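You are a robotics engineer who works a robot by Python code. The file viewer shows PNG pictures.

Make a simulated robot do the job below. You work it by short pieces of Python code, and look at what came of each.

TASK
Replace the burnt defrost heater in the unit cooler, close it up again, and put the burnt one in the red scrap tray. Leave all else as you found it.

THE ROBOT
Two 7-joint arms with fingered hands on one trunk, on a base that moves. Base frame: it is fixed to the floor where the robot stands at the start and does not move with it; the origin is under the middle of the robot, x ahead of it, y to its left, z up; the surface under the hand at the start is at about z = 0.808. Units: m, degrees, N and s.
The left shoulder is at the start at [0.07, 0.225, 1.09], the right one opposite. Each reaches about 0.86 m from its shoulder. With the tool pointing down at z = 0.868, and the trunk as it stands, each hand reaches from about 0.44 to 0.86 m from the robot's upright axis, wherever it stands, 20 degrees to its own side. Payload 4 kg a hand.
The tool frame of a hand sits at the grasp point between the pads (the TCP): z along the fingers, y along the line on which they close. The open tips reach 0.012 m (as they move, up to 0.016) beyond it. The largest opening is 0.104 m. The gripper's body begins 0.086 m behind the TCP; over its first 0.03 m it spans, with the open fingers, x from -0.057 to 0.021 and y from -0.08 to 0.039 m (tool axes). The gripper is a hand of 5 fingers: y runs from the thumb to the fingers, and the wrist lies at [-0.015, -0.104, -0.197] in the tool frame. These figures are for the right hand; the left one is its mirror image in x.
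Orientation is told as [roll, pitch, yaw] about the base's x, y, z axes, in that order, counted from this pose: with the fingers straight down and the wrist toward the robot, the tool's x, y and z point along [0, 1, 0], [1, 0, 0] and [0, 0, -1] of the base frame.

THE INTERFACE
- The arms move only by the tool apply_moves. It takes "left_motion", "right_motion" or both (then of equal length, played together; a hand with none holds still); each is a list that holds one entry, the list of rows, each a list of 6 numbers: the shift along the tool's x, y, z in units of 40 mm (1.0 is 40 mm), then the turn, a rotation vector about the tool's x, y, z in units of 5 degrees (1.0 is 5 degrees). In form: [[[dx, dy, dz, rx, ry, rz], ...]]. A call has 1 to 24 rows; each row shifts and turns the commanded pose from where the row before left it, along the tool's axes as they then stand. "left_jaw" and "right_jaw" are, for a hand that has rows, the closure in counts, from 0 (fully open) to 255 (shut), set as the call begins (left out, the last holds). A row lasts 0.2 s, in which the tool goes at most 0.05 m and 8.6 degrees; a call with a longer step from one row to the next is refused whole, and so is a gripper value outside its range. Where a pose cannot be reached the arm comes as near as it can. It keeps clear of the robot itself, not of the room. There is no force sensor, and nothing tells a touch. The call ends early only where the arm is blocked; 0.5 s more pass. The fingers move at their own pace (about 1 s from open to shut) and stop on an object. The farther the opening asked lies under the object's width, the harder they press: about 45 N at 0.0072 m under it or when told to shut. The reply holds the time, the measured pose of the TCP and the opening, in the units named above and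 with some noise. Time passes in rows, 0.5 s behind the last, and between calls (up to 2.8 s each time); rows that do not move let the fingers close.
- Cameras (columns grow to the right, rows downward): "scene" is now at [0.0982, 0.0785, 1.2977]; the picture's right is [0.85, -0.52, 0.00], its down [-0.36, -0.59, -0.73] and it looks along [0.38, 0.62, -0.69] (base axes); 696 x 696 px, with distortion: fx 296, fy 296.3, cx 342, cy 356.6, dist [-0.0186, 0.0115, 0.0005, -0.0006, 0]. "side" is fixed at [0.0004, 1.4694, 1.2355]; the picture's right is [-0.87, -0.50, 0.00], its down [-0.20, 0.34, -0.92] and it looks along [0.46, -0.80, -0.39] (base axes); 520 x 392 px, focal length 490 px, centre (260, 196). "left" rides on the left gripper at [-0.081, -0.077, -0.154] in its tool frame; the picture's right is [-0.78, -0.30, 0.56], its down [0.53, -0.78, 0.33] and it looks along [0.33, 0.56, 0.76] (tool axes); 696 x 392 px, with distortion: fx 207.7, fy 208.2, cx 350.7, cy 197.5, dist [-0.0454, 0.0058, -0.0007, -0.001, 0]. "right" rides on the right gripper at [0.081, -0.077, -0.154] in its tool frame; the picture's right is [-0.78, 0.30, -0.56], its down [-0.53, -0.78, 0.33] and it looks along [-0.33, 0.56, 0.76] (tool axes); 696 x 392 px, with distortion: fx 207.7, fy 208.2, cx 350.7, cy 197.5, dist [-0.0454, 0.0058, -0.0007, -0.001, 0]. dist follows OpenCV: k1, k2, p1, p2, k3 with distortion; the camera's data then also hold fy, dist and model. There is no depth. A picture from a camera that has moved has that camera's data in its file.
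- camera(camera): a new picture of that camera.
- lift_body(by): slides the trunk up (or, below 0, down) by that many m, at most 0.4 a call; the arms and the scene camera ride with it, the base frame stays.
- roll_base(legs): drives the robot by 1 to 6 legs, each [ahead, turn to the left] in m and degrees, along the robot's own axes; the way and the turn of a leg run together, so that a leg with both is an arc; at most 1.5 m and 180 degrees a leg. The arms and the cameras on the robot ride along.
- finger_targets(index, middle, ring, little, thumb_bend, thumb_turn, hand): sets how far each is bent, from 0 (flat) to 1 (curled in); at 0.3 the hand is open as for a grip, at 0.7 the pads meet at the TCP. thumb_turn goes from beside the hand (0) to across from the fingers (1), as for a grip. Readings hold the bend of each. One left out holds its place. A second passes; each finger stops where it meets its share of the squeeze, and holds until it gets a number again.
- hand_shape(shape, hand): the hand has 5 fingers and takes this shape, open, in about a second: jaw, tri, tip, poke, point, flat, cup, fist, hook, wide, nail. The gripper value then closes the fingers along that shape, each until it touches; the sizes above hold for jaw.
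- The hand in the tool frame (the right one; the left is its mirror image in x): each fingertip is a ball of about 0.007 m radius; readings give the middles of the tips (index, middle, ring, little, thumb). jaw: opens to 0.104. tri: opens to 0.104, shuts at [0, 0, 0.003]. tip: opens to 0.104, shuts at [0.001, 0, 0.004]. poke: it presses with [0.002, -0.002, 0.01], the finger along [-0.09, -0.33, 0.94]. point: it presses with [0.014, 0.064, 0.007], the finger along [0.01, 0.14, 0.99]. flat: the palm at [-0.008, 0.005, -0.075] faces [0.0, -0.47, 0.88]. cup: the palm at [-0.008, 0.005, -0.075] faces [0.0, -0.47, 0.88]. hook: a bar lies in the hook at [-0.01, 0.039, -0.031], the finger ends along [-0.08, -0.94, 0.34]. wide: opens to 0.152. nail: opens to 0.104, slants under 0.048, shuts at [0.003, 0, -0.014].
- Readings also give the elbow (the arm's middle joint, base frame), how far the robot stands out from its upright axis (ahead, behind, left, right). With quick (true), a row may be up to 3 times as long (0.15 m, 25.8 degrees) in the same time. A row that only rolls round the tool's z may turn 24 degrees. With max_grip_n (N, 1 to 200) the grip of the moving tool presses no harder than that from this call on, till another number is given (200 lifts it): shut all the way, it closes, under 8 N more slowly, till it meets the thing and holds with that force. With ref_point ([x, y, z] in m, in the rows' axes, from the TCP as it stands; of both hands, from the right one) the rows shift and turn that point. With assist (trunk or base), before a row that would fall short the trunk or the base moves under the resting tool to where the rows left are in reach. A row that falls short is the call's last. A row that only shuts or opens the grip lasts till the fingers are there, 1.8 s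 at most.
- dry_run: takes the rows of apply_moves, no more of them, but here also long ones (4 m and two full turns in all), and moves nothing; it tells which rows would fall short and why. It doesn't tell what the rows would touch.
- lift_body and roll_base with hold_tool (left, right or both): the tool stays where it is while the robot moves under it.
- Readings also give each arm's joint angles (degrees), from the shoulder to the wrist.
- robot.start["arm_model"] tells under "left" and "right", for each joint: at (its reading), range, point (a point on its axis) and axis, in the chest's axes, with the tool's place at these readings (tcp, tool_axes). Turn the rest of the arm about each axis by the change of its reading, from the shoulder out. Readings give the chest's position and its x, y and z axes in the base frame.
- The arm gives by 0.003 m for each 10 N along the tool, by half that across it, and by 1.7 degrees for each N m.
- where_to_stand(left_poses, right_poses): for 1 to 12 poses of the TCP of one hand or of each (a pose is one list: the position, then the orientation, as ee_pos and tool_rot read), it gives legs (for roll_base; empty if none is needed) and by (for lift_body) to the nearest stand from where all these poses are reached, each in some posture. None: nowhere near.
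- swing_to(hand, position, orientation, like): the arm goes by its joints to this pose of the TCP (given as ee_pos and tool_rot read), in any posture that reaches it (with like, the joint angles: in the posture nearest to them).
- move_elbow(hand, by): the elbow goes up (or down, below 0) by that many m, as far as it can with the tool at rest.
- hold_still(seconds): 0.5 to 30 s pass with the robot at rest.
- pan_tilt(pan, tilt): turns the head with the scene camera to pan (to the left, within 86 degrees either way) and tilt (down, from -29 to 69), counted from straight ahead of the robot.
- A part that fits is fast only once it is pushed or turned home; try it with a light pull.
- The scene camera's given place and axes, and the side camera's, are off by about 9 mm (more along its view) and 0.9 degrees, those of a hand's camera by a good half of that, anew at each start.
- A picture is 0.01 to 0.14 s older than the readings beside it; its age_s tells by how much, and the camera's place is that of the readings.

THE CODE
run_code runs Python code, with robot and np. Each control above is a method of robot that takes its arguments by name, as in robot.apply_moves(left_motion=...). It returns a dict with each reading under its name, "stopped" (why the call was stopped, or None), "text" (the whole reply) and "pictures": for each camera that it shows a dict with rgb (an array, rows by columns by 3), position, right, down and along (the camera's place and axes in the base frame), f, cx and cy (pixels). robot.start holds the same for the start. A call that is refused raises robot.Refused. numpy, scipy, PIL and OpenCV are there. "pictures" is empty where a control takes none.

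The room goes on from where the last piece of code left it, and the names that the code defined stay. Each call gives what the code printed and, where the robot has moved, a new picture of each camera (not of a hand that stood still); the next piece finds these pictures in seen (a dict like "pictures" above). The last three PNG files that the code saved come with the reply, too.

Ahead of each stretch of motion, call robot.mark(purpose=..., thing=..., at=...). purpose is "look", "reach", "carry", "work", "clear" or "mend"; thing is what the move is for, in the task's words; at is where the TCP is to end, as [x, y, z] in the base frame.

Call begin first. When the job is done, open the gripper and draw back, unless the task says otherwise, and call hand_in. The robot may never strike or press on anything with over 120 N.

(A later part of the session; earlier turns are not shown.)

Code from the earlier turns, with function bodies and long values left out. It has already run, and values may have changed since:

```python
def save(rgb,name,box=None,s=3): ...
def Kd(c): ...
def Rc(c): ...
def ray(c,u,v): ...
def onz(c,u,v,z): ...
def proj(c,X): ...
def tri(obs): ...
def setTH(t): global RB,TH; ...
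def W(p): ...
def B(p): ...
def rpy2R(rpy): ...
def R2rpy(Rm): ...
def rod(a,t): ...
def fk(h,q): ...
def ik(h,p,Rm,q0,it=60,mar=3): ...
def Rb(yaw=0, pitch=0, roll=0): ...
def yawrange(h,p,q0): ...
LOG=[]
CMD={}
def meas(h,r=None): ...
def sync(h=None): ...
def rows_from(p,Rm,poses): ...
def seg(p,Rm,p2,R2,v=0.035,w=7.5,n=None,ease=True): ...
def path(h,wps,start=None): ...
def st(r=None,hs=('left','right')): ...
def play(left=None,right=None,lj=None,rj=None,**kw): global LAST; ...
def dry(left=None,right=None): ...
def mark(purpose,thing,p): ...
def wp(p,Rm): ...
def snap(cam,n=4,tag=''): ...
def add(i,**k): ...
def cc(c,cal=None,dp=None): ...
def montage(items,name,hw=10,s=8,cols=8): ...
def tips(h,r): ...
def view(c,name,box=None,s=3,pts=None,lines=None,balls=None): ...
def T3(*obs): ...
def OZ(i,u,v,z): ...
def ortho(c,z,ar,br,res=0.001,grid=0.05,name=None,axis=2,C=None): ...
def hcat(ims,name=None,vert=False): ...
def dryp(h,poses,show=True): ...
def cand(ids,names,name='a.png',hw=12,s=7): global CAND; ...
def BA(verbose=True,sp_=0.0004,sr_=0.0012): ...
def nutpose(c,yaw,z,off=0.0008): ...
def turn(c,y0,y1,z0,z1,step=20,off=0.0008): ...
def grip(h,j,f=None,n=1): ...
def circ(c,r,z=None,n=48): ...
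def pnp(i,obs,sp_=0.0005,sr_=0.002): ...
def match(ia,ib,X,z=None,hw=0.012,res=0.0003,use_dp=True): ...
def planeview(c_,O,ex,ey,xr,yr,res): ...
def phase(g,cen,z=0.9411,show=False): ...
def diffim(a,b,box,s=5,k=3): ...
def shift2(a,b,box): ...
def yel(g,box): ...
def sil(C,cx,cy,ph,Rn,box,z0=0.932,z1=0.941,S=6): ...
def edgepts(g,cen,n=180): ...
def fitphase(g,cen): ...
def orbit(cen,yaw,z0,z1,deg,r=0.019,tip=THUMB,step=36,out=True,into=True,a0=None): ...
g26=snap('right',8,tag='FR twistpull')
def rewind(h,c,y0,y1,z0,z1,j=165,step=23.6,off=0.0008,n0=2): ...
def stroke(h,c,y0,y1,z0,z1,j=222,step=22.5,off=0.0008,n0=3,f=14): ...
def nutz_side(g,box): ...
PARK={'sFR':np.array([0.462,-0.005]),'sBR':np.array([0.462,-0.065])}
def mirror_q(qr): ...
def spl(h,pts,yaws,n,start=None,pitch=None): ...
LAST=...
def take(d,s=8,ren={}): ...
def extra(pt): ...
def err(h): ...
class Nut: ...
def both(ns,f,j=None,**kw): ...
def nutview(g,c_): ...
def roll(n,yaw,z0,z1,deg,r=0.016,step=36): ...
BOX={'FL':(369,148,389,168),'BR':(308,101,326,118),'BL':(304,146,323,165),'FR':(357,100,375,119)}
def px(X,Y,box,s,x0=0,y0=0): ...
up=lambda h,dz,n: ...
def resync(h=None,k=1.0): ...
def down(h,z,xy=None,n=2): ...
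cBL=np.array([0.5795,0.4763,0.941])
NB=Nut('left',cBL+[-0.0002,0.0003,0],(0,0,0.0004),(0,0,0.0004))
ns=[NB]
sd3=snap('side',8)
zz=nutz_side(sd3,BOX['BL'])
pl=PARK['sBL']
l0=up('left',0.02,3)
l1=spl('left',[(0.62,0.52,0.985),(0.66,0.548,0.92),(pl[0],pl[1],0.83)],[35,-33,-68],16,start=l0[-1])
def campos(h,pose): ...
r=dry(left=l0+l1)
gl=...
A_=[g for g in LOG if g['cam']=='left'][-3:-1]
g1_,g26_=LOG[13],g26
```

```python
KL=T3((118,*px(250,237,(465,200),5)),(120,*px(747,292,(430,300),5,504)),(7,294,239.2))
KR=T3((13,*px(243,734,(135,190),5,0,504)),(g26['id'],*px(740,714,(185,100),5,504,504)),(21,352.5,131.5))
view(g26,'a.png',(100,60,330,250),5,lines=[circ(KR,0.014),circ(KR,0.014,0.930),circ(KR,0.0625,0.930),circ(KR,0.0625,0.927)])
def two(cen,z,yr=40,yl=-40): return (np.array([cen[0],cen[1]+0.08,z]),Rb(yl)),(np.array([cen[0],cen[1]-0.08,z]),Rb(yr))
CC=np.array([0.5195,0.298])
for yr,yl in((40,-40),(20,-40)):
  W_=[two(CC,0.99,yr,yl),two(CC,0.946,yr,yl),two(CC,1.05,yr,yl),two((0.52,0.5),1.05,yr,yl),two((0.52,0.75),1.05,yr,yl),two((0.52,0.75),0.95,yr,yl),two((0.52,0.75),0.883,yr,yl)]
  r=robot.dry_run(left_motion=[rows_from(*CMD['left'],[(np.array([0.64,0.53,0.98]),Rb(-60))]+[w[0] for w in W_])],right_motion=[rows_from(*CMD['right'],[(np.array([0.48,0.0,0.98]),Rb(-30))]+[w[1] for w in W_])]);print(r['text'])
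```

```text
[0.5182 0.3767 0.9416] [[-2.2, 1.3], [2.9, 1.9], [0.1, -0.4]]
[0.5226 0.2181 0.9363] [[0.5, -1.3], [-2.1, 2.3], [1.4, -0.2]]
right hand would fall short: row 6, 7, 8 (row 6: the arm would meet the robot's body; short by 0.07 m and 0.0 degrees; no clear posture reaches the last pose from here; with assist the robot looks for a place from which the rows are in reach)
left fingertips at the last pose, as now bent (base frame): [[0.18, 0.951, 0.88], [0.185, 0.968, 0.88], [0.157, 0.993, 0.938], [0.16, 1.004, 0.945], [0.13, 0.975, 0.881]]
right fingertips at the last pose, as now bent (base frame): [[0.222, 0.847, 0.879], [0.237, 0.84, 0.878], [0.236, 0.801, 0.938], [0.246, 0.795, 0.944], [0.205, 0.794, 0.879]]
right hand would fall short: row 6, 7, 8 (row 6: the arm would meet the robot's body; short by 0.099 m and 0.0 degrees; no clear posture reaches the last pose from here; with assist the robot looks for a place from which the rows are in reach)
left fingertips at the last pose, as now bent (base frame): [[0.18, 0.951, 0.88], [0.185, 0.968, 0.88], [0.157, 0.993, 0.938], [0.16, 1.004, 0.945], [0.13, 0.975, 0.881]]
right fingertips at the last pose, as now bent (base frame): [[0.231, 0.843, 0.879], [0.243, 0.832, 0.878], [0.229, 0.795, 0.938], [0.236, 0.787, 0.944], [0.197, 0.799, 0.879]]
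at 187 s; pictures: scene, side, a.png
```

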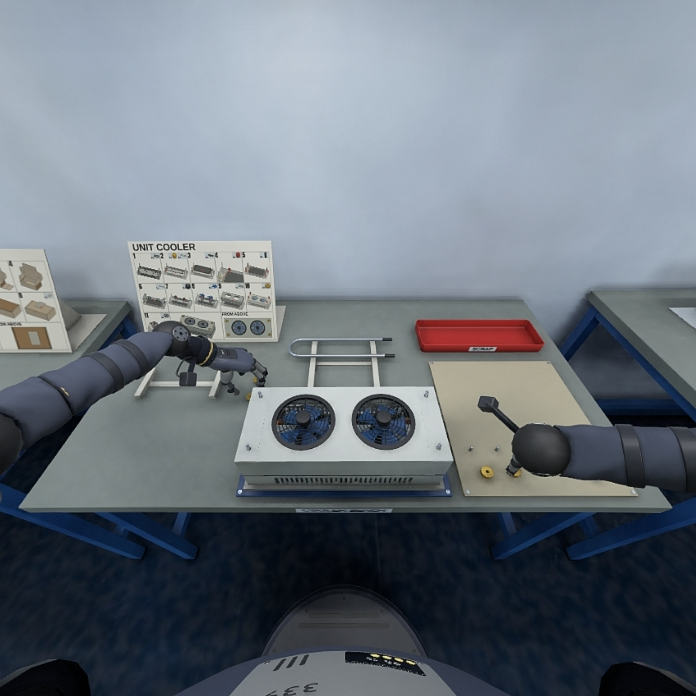

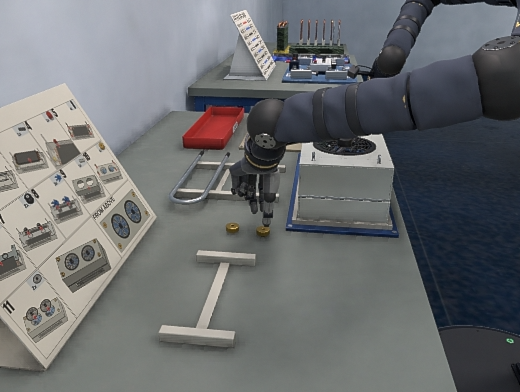

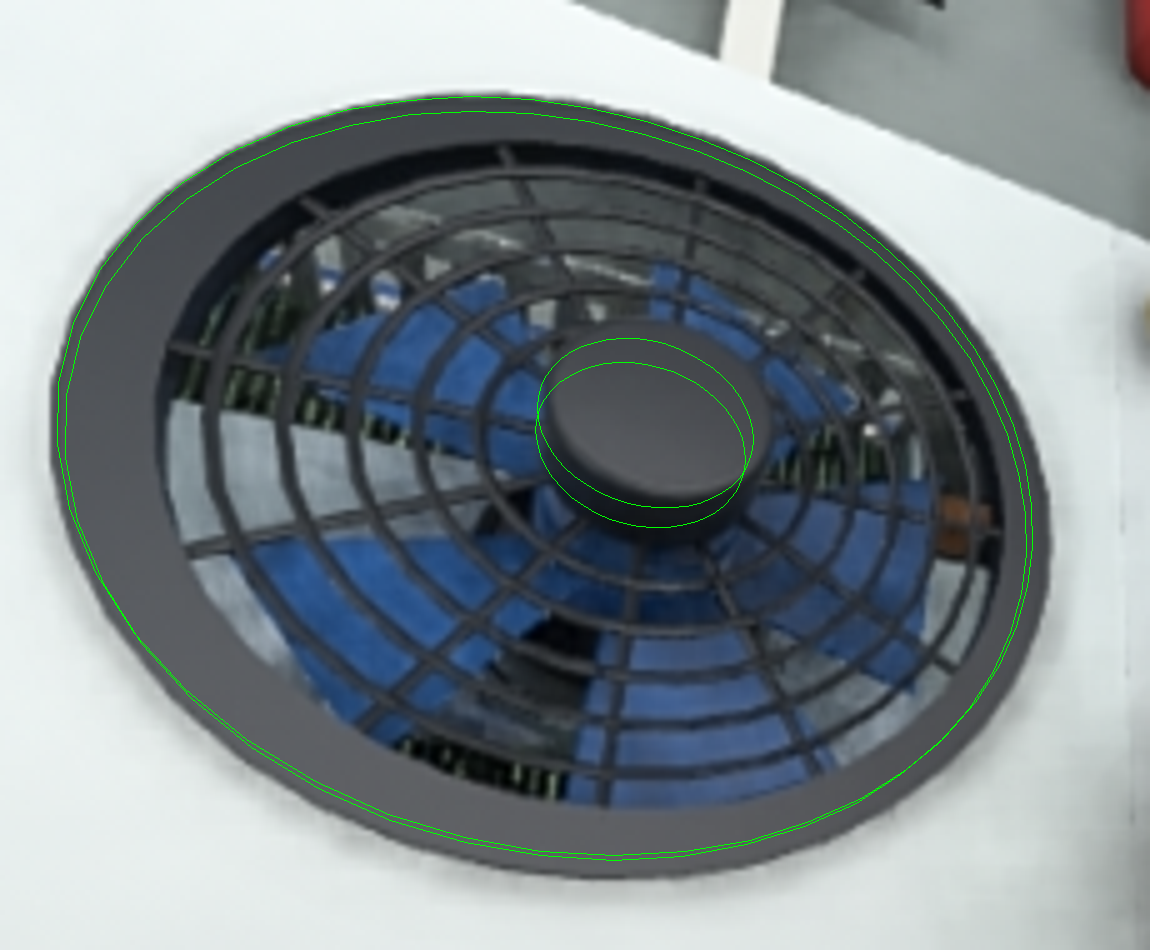

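```python
KL=np.array([0.5193,0.378,0.944]);KR=np.array([0.5198,0.218,0.944])
hcat([view(LOG[122],None,(320,115,370,160),12,lines=[circ(KL,0.014),circ(KL,0.014,0.93)]),view(LOG[5],None,(320,112,370,160),12,lines=[circ(KL,0.014),circ(KL,0.014,0.93),circ(KR,0.014),circ(KR,0.014,0.93)])],'b.png')
resync(k=0.7)
l1=spl('left',[(0.655,0.54,0.95),(0.58,0.45,1.0),KL+[0,0,0.025]],[-68,-40],11)
r1=spl('right',[(0.47,-0.05,0.94),(0.50,0.10,1.0),KR+[0,0,0.025]],[-60,30],12)
r=dry(left=l1,right=r1)
if 'every row' in r['text']:
    mark('reach','cover (by the fan guard knobs)',KR)
    play(left=l1,right=r1,lj=140,rj=140);st()
    gl=snap('left',6,'over KL');gr=snap('right',6,'over KR')
    hcat([view(gl,None,(310,190,420,300),6,lines=[circ(KL,0.014),circ(KL,0.014,0.93)]),view(gr,None,(290,190,400,300),6,lines=[circ(KR,0.014),circ(KR,0.014,0.93)])],'a.png')
```

```text
every row is in reach
left fingertips at the last pose, as now bent (base frame): [[0.355, 0.535, 0.967], [0.36, 0.551, 0.967], [0.332, 0.576, 1.024], [0.335, 0.587, 1.031], [0.305, 0.559, 0.967]]
right fingertips at the last pose, as now bent (base frame): [[0.403, 0.429, 0.965], [0.417, 0.42, 0.964], [0.409, 0.382, 1.024], [0.417, 0.374, 1.03], [0.377, 0.38, 0.965]]
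left p [0.5201 0.3794 0.9681] rpy [ -0.2  -0.4 -40.1] err mm [ 0.8  1.4 -0.9] deg [-0.4 -0.2 -0.1] gap 0.0466 q [77.5, 48.3, -90.0, 124.9, 52.7, -58.3, 44.8]
right p [0.52   0.218  0.9683] rpy [-0.3  0.1 30.1] err mm [ 0.2  0.  -0.7] deg [-0.3 -0.1  0.1] gap 0.0453 q [99.9, 42.0, -115.9, 126.8, -133.3, 53.1, -107.5]
t 189.6 stopped None chest [0.0608 0.3003 1.2372] base [-0.0571, 0.298, 22.9]
at 190 s; pictures: scene, right, left, side, b.png, a.png
```

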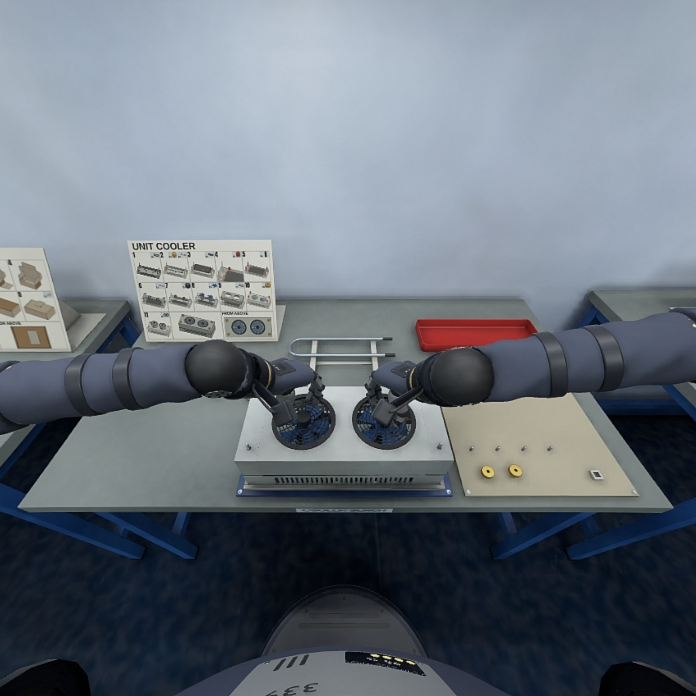

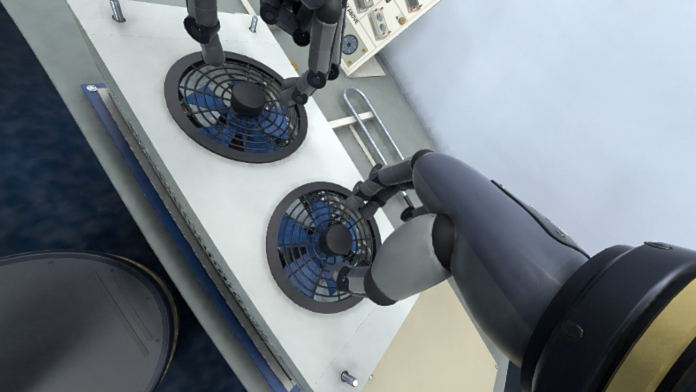

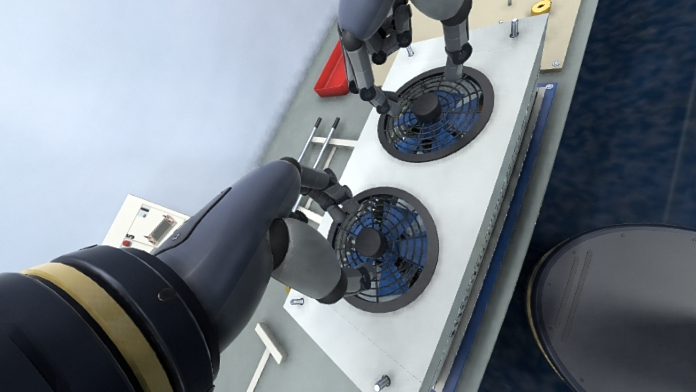

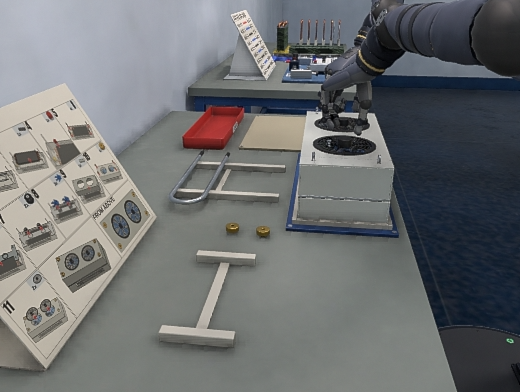

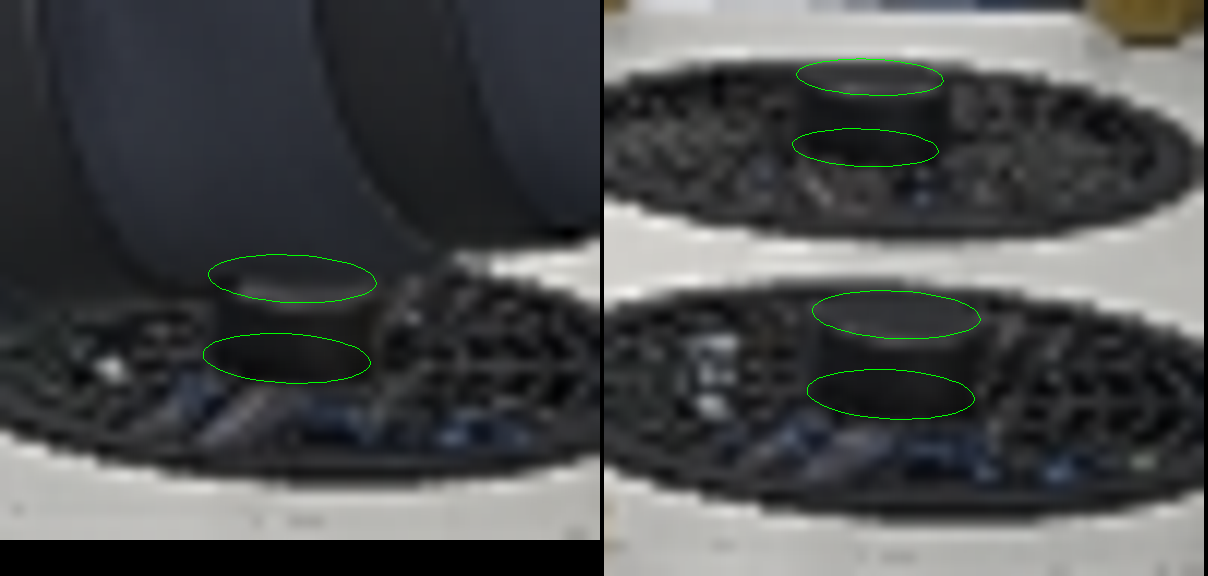

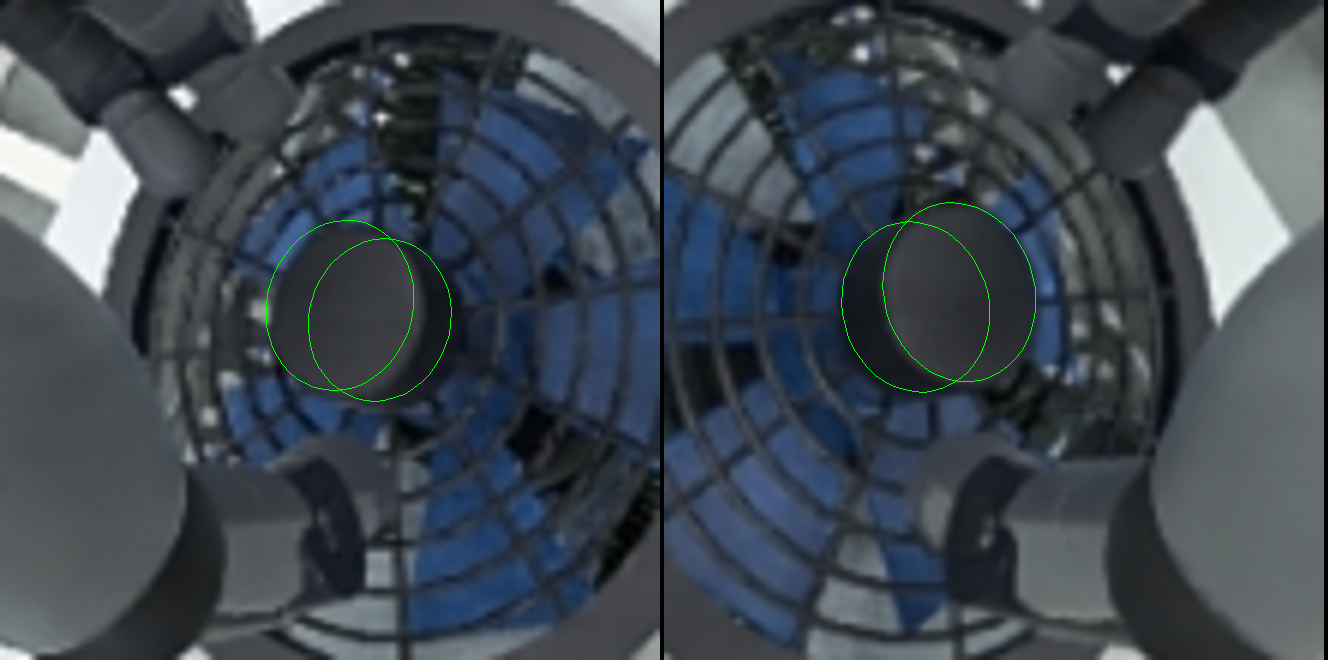

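```python
KL=np.array([0.5186,0.378,0.943]);KR=np.array([0.5196,0.218,0.943])
resync(k=0.7)
def go(h,pose,**kw): return seg(*CMD[h],*pose,**kw)
play(left=go('left',nutpose(KL,-40,0.9425),n=3),right=go('right',nutpose(KR,30,0.9425),n=3));st()
play(left=[CMD['left']]*7,right=[CMD['right']]*7,lj=212,rj=212,max_grip_n=20);st()
print(LAST['left_fingertips'],LAST['right_fingertips'])
sd0=snap('side',6,'knobs gripped');snap('left',4,'knob gripped');snap('right',4,'knob gripped')
mark('carry','cover',(0.52,0.218,0.952))
play(left=up('left',0.007,4),right=up('right',0.007,4));st()
sd1=snap('side',6,'knobs lift');gl=snap('left',4,'knob lift');gr=snap('right',4,'knob lift')
hcat([view(g,None,(280,100,410,240),5) for g in(sd0,sd1)],'a.png')
```

```text
left p [0.5166 0.3763 0.9446] rpy [ -0.2  -0.3 -40. ] err mm [-1.4 -2.2  2.1] deg [-0.3 -0.1 -0. ] gap 0.0466 q [75.3, 47.7, -92.5, 123.9, 48.4, -56.0, 46.3]
right p [0.518  0.218  0.9451] rpy [-0.1 -0.4 30. ] err mm [-0.9  0.4  2.6] deg [ 0.1 -0.4 -0. ] gap 0.0454 q [96.1, 41.6, -116.6, 125.9, -138.6, 52.7, -105.4]
t 190.6 stopped None chest [0.0602 0.2984 1.236 ] base [-0.0571, 0.298, 22.9]
left p [0.5169 0.3767 0.9448] rpy [ -0.2  -0.3 -40. ] err mm [-1.1 -1.8  2.3] deg [-0.3 -0.1 -0. ] gap 0.0262 q [75.4, 47.7, -92.4, 124.0, 48.4, -56.0, 46.3]
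right p [0.5178 0.2191 0.9441] rpy [-0.1 -0.5 29.9] err mm [-1.2  1.5  1.6] deg [ 0.2 -0.5 -0.1] gap 0.0196 q [96.0, 41.7, -116.5, 125.9, -138.9, 52.6, -105.3]
t 193.0 stopped None chest [0.0606 0.2988 1.236 ] base [-0.0571, 0.298, 22.9]
[[-0.0093, 0.0179, 0.0033], [0.0094, 0.0198, 0.0035], [0.0252, -0.0048, -0.0659], [0.0376, -0.0057, -0.0706], [-0.0012, -0.0179, 0.0024]] [[0.0101, 0.0168, 0.004], [-0.008, 0.0189, 0.0043], [-0.0246, -0.0049, -0.0646], [-0.0354, -0.0058, -0.07], [0.0001, -0.0184, 0.002]]
left p [0.5171 0.3781 0.9502] rpy [ -0.3  -0.3 -40. ] err mm [-0.8 -0.4  0.7] deg [-0.4 -0.  -0. ] gap 0.0222 q [75.1, 47.8, -92.4, 124.0, 48.1, -56.0, 46.3]
right p [0.5185 0.2193 0.9465] rpy [ 0.  -0.2 29.9] err mm [-0.4  1.7 -3. ] deg [ 0.1 -0.2 -0.1] gap 0.0202 q [96.1, 41.3, -117.2, 125.6, -138.9, 52.3, -105.0]
t 194.2 stopped None chest [0.0628 0.2988 1.2423] base [-0.0571, 0.298, 22.9]
at 194 s; pictures: scene, right, left, side, a.png
```

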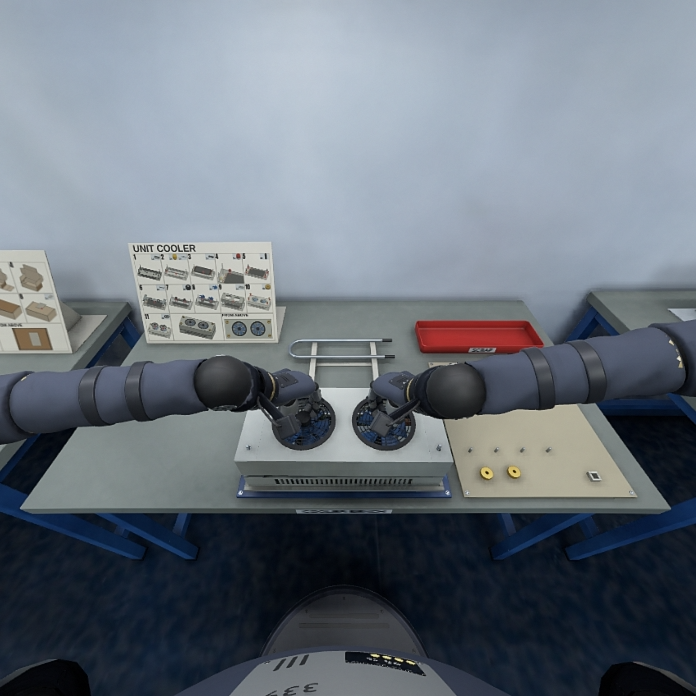

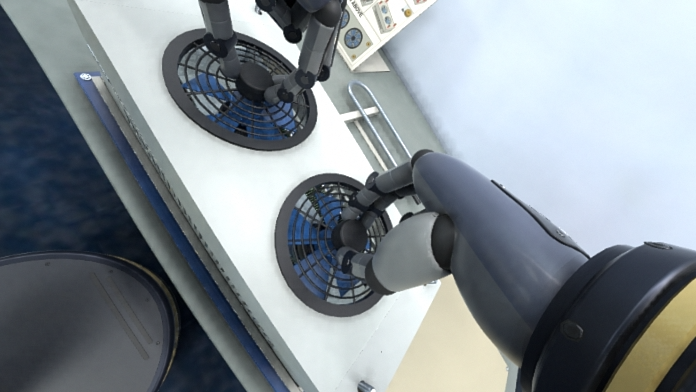

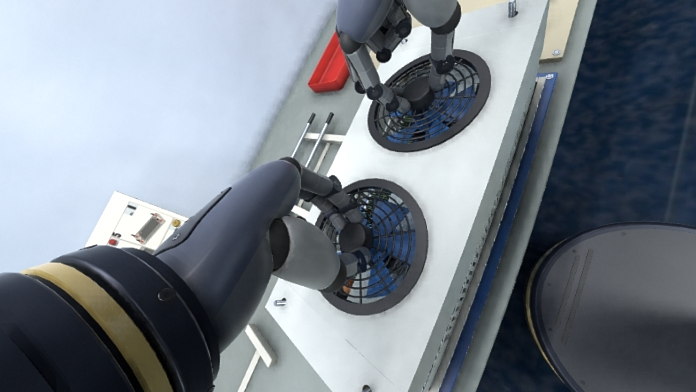

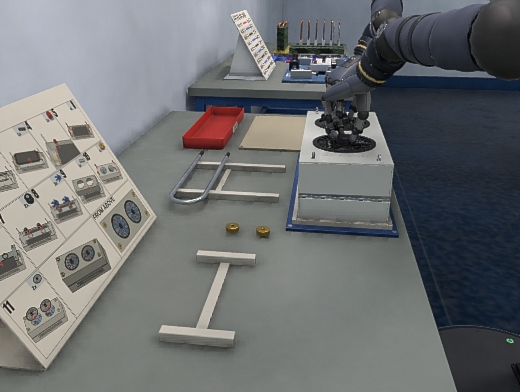

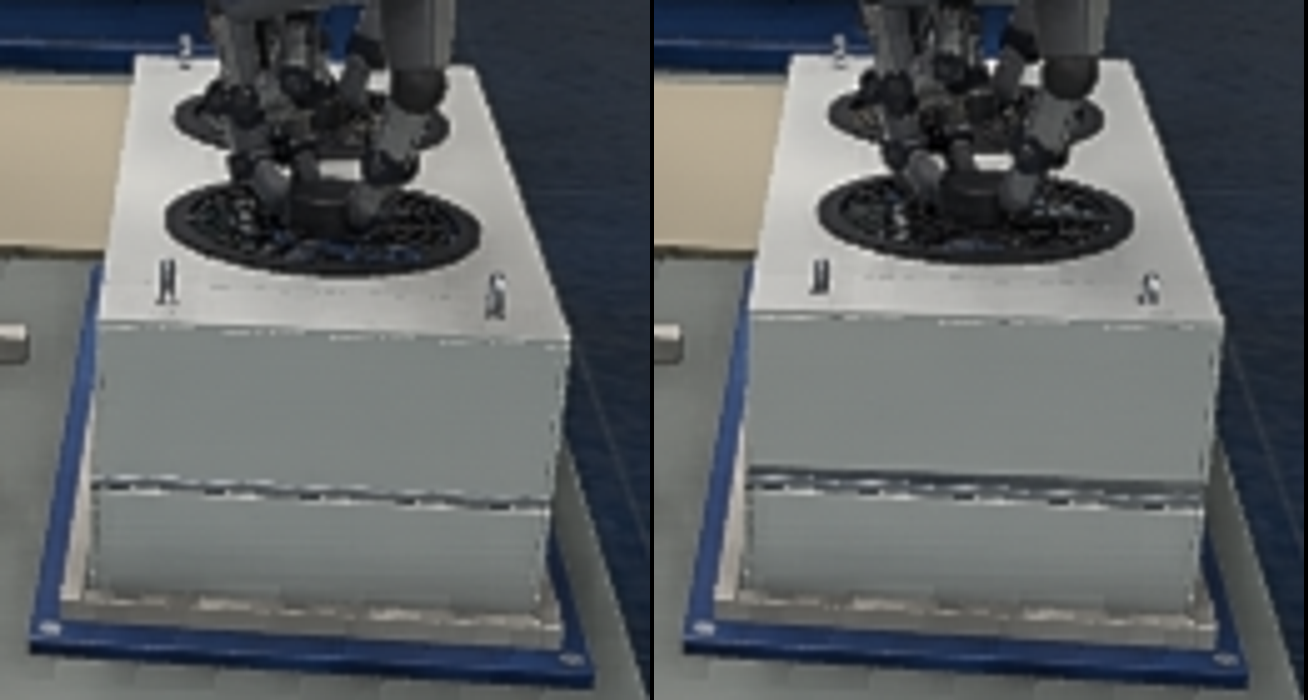

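```python
def mv(h,d,n=2): return seg(*CMD[h],CMD[h][0]+np.array(d),CMD[h][1],n=n)
play(left=mv('left',(0.0005,0.0015,0.0),3),right=mv('right',(0.0005,0.0015,0.002),3));st()
sd2=snap('side',6,'knobs lift2');gl=snap('left',4,'knob lift2');gr=snap('right',4,'knob lift2')
hcat([view(g,None,(280,100,410,240),5) for g in(sd1,sd2)],'a.png')
```

```text
left p [0.5183 0.3775 0.9501] rpy [ -0.3  -0.3 -40. ] err mm [-0.2 -2.5  0.6] deg [-0.4 -0.  -0. ] gap 0.0222 q [75.2, 47.8, -92.4, 123.9, 48.4, -55.9, 46.1]
right p [0.519  0.2206 0.9485] rpy [-0.1 -0.1 29.9] err mm [-0.5  1.5 -3. ] deg [-0.  -0.1 -0.1] gap 0.0202 q [96.3, 41.2, -117.0, 125.6, -138.5, 52.4, -105.1]
t 195.1 stopped None chest [0.0624 0.2986 1.2423] base [-0.0571, 0.298, 22.9]
at 195 s; pictures: scene, side, a.png
```

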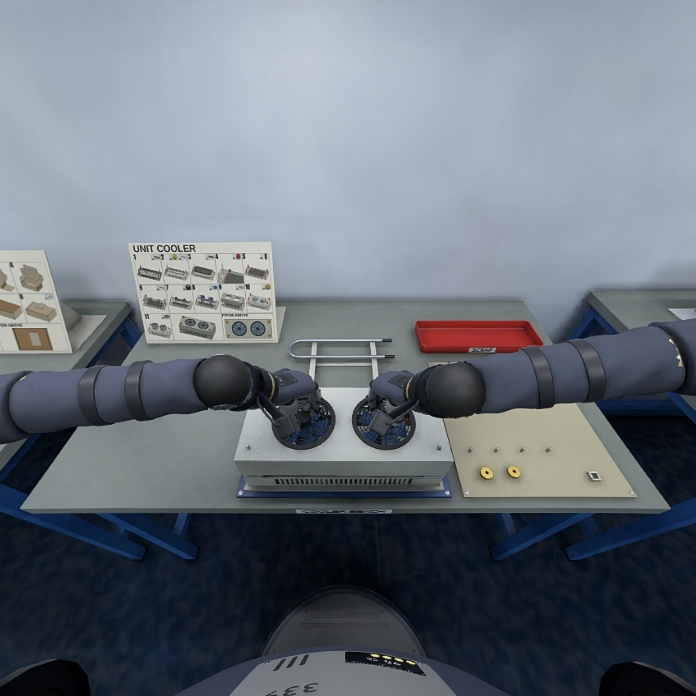

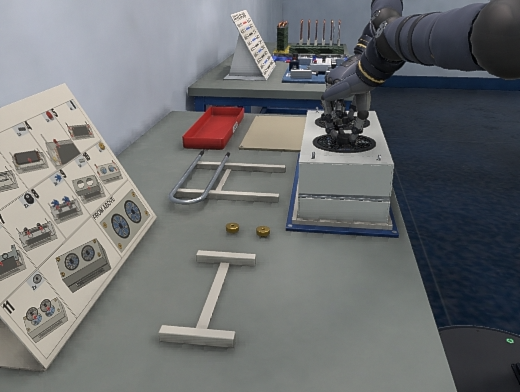

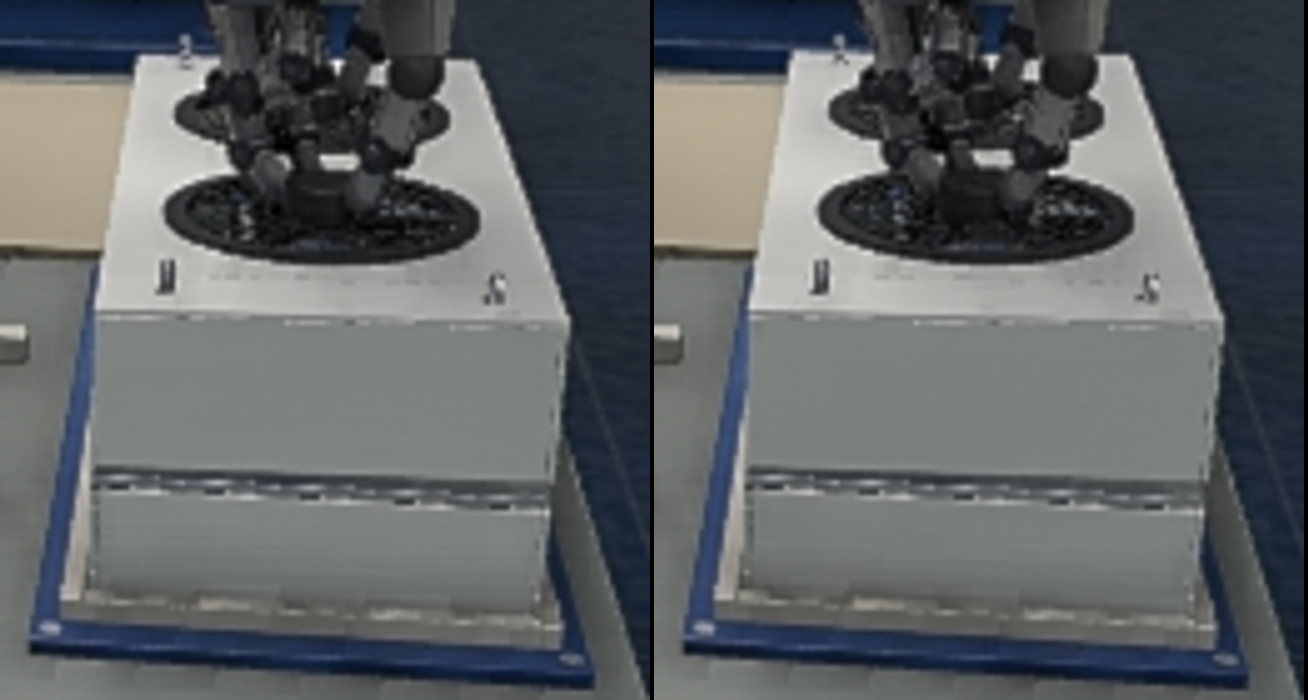

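```python
play(left=mv('left',(0,-0.0005,0.022),6),right=mv('right',(0,-0.0005,0.024),6));st()
print(LAST['left_fingertips'],LAST['right_fingertips'])
sd3=snap('side',6,'knobs lift3');gl=snap('left',4,'knob lift3');gr=snap('right',4,'knob lift3')
hcat([view(g,None,(280,90,410,240),5) for g in(sd2,sd3)],'a.png')
hcat([view(gl,None,(310,190,420,300),6),view(gr,None,(290,190,400,300),6)],'b.png')
```

```text
left p [0.5188 0.3791 0.9722] rpy [ -0.3  -0.5 -40.1] err mm [ 0.3 -0.5  0.7] deg [-0.6 -0.2 -0.1] gap 0.0219 q [77.5, 48.1, -90.8, 124.9, 51.8, -57.7, 45.5]
right p [0.5187 0.2184 0.9757] rpy [-0.1 -0.1 29.9] err mm [-0.8 -0.2  0.2] deg [-0.  -0.1 -0.1] gap 0.0202 q [99.8, 41.9, -115.9, 126.8, -133.6, 53.2, -107.1]
t 196.8 stopped None chest [0.0624 0.2986 1.2423] base [-0.0571, 0.298, 22.9]
[[-0.0097, 0.0164, 0.0045], [0.0089, 0.0197, 0.0038], [0.0256, -0.0034, -0.0668], [0.0376, -0.0057, -0.0706], [-0.0008, -0.0178, 0.003]] [[0.0093, 0.0172, 0.0042], [-0.0092, 0.018, 0.0045], [-0.0252, -0.0039, -0.0659], [-0.0374, -0.0055, -0.0702], [0.0001, -0.0181, 0.0031]]
at 197 s; pictures: scene, right, left, side, a.png, b.png
```

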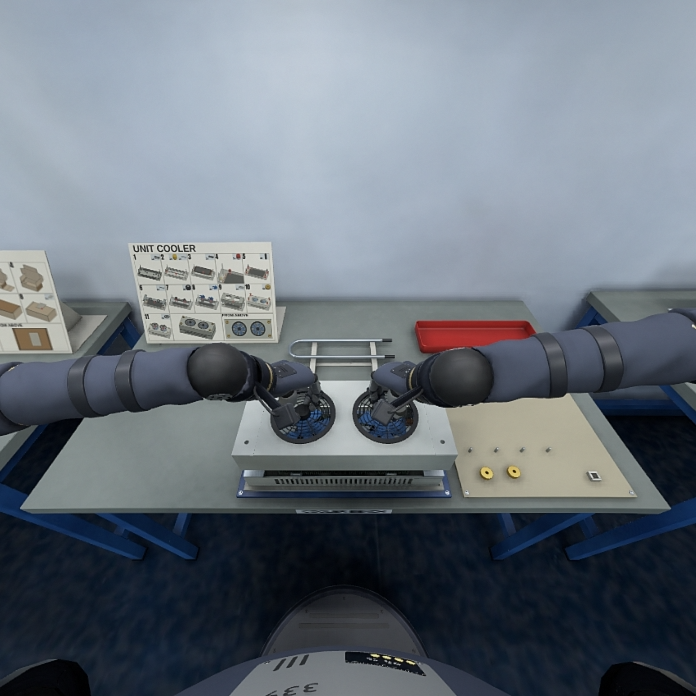

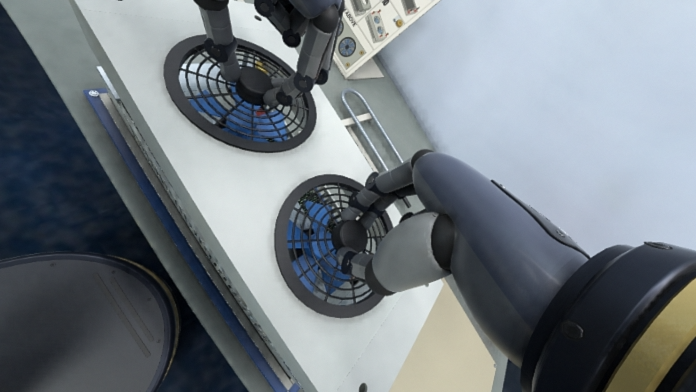

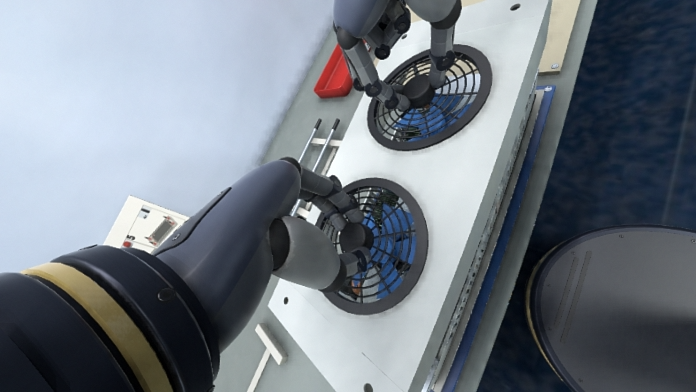

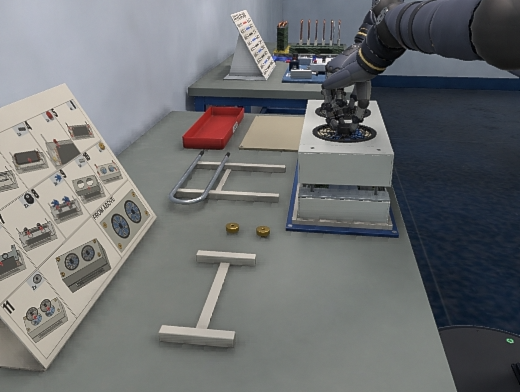

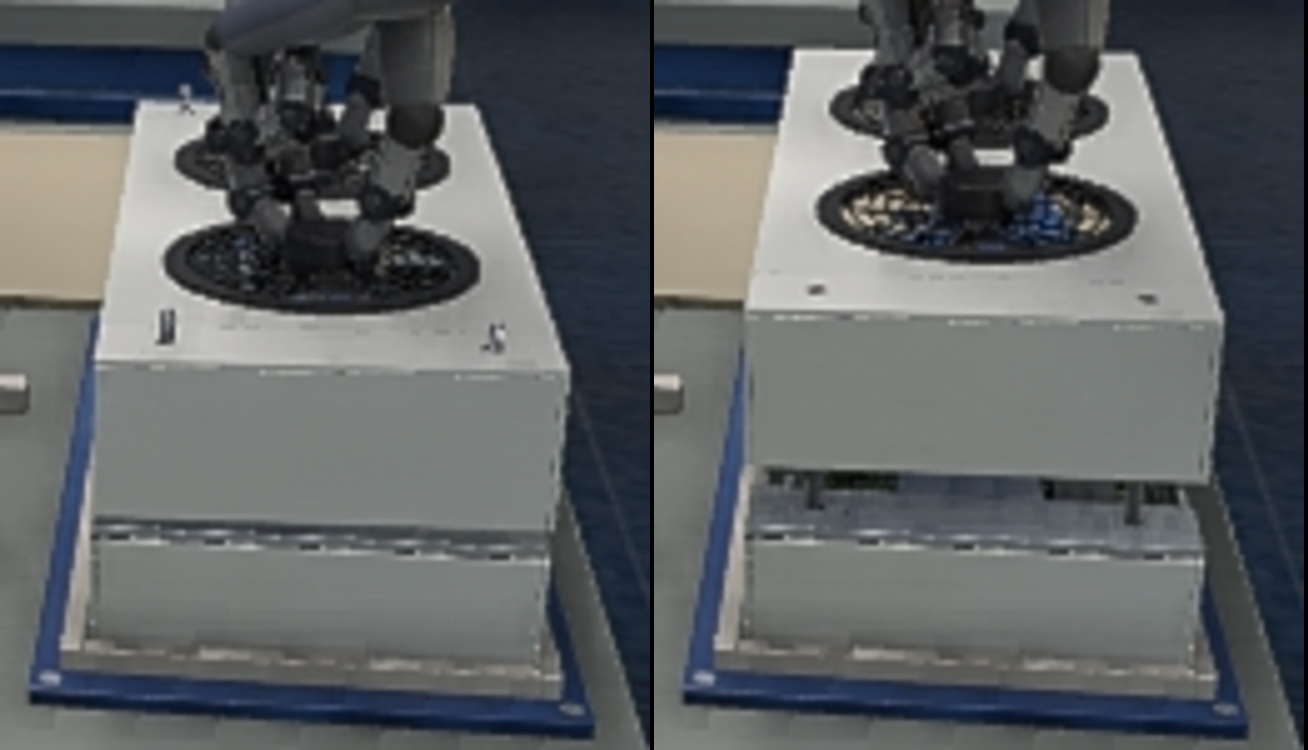

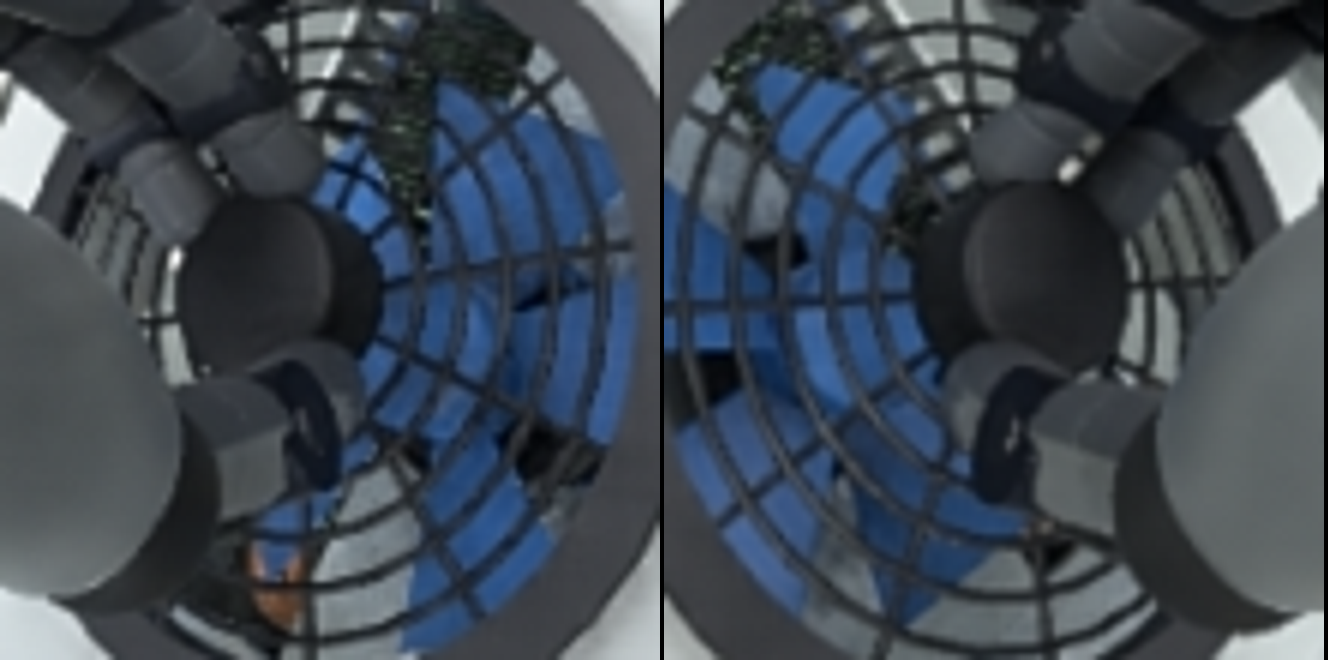

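```python
resync(k=0.7)
mark('carry','cover',(0.52,0.67,0.883))
play(left=go('left',((0.5184,0.3785,1.0475),CMD['left'][1]),n=5),right=go('right',((0.5188,0.2184,1.047),CMD['right'][1]),n=5));st()
sd=snap('side',4,'cover up');snap('scene',4,'cover up')
view(sd,'a.png',(260,40,420,240),5)
```

```text
left p [0.518  0.3781 1.0468] rpy [ -0.2  -0.2 -40.1] err mm [-0.4 -0.4 -0.7] deg [-0.3 -0.  -0.1] gap 0.0215 q [86.0, 48.4, -84.4, 126.8, 65.2, -64.8, 43.0]
right p [0.5198 0.2195 1.0468] rpy [-0.1 -0.2 29.8] err mm [ 1.   1.1 -0.2] deg [ 0.  -0.2 -0.2] gap 0.0196 q [110.9, 43.2, -112.2, 128.5, -117.7, 55.3, -113.1]
t 198.5 stopped None chest [0.0618 0.2969 1.2383] base [-0.0571, 0.298, 22.9]
at 199 s; pictures: scene, right, left, side, a.png
```

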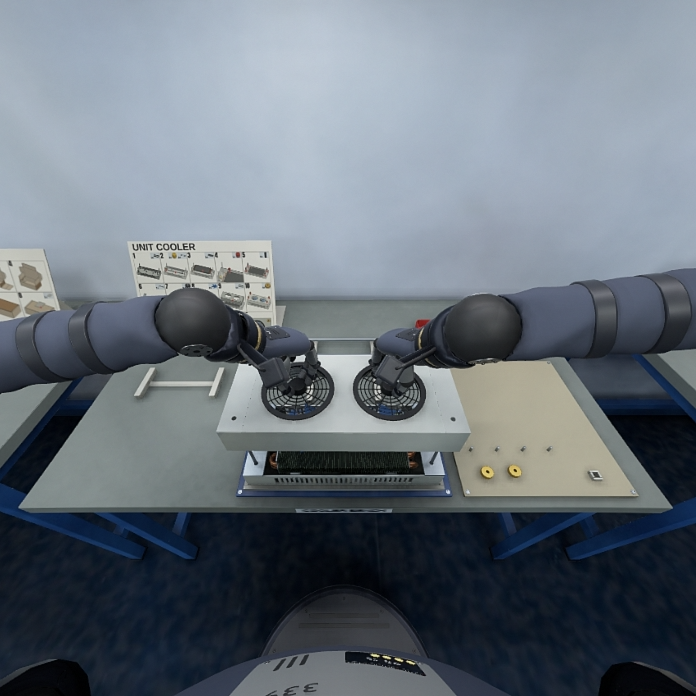

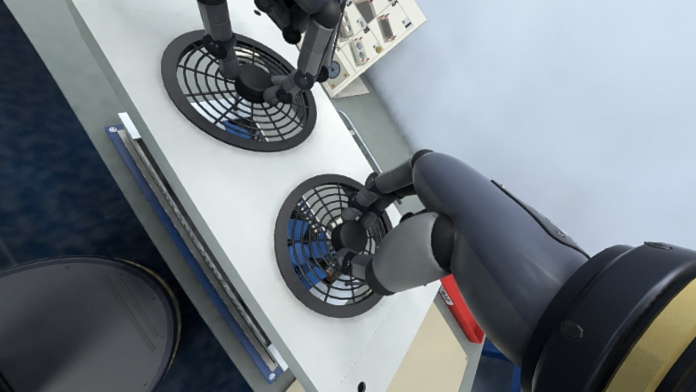

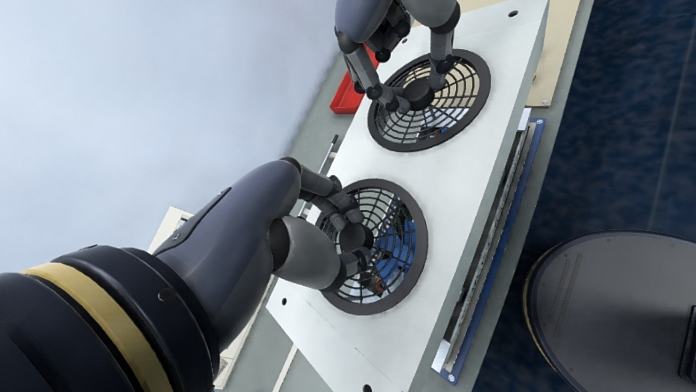

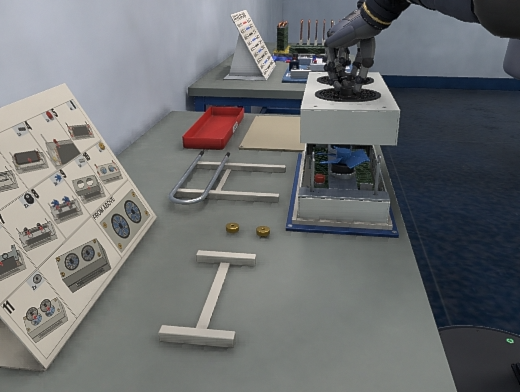

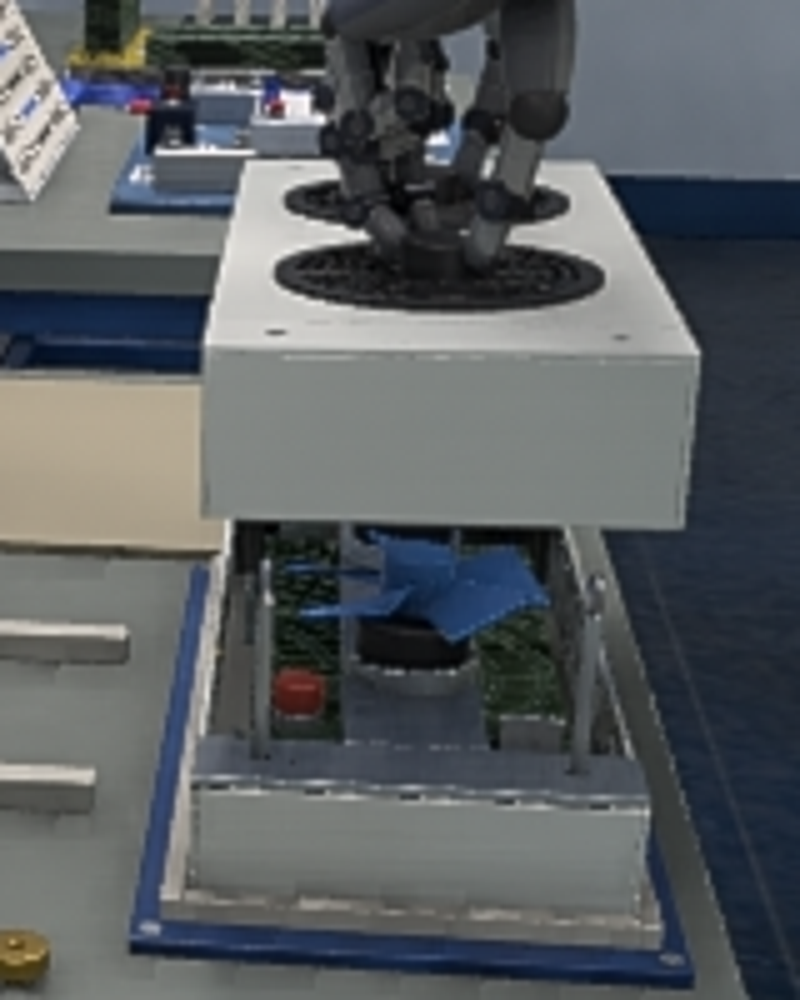

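```python
import inspect
st()
cs={k:snap(k,4,'cover up') for k in ['scene','side','left','right']}
print({k:v['id'] for k,v in cs.items()})
view(cs['scene'],'a.png',s=1.6);view(cs['side'],'b.png',s=2.2)
hcat([view(cs['left'],None,s=1.5),view(cs['right'],None,s=1.5)],'c.png',vert=True)
print(LAST['text'])
```

```text
left p [0.518  0.3781 1.0468] rpy [ -0.2  -0.2 -40.1] err mm [-0.4 -0.4 -0.7] deg [-0.3 -0.  -0.1] gap 0.0215 q [86.0, 48.4, -84.4, 126.8, 65.2, -64.8, 43.0]
right p [0.5198 0.2195 1.0468] rpy [-0.1 -0.2 29.8] err mm [ 1.   1.1 -0.2] deg [ 0.  -0.2 -0.2] gap 0.0196 q [110.9, 43.2, -112.2, 128.5, -117.7, 55.3, -113.1]
t 198.5 stopped None chest [0.0618 0.2969 1.2383] base [-0.0571, 0.298, 22.9]
{'scene': 140, 'side': 141, 'left': 142, 'right': 143}
t: 198.5
left_ee_pos: [0.331, 0.5493, 1.0468]
left_tool_rot: [-0.2, -0.2, -17.3]
left_finger_gap: 0.0215
left_shape: tri
left_bend: [0.62, 0.6, 1.0, 1.0, 0.62, 1.0]
left_fingertips: [[-0.0097, 0.0164, 0.0045], [0.0089, 0.0197, 0.0038], [0.0256, -0.0034, -0.0668], [0.0376, -0.0057, -0.0706], [-0.0008, -0.0178, 0.003]]
left_joint angles: [86.0, 48.4, -84.4, 126.8, 65.2, -64.8, 43.0]
left_elbow: [0.041, 0.8389, 1.2251]
right_ee_pos: [0.3941, 0.4038, 1.0468]
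right_tool_rot: [-0.1, -0.2, 52.6]
right_finger_gap: 0.0196
right_shape: tri
right_bend: [0.62, 0.61, 1.0, 1.0, 0.61, 1.0]
right_fingertips: [[0.0082, 0.0169, 0.0049], [-0.0092, 0.018, 0.0045], [-0.0252, -0.0039, -0.0659], [-0.0374, -0.0055, -0.0702], [-0.0005, -0.0188, 0.0029]]
right_joint angles: [110.9, 43.2, -112.2, 128.5, -117.7, 55.3, -113.1]
right_elbow: [0.3951, 0.0139, 1.321]
left joints allow a turn about the tool's z of: [210.0, -130.0]
right joints allow a turn about the tool's z of: [320.0, -30.0]
trunk travel left (down, up): [-0.735, 0.205]
robot x, y, heading: [-0.0571, 0.298, 22.9]
stands out: [0.516, 0.27, 0.525, 0.511]
chest position: [-0.0581, 0.2976, 1.2383]
chest axes: [[0.9218, 0.3877, -0.0011], [-0.3877, 0.9218, 0.0001], [0.001, 0.0003, 1.0]]
head pan, tilt: [0.1, 45.0]
at 199 s; pictures: a.png, b.png, c.png
```

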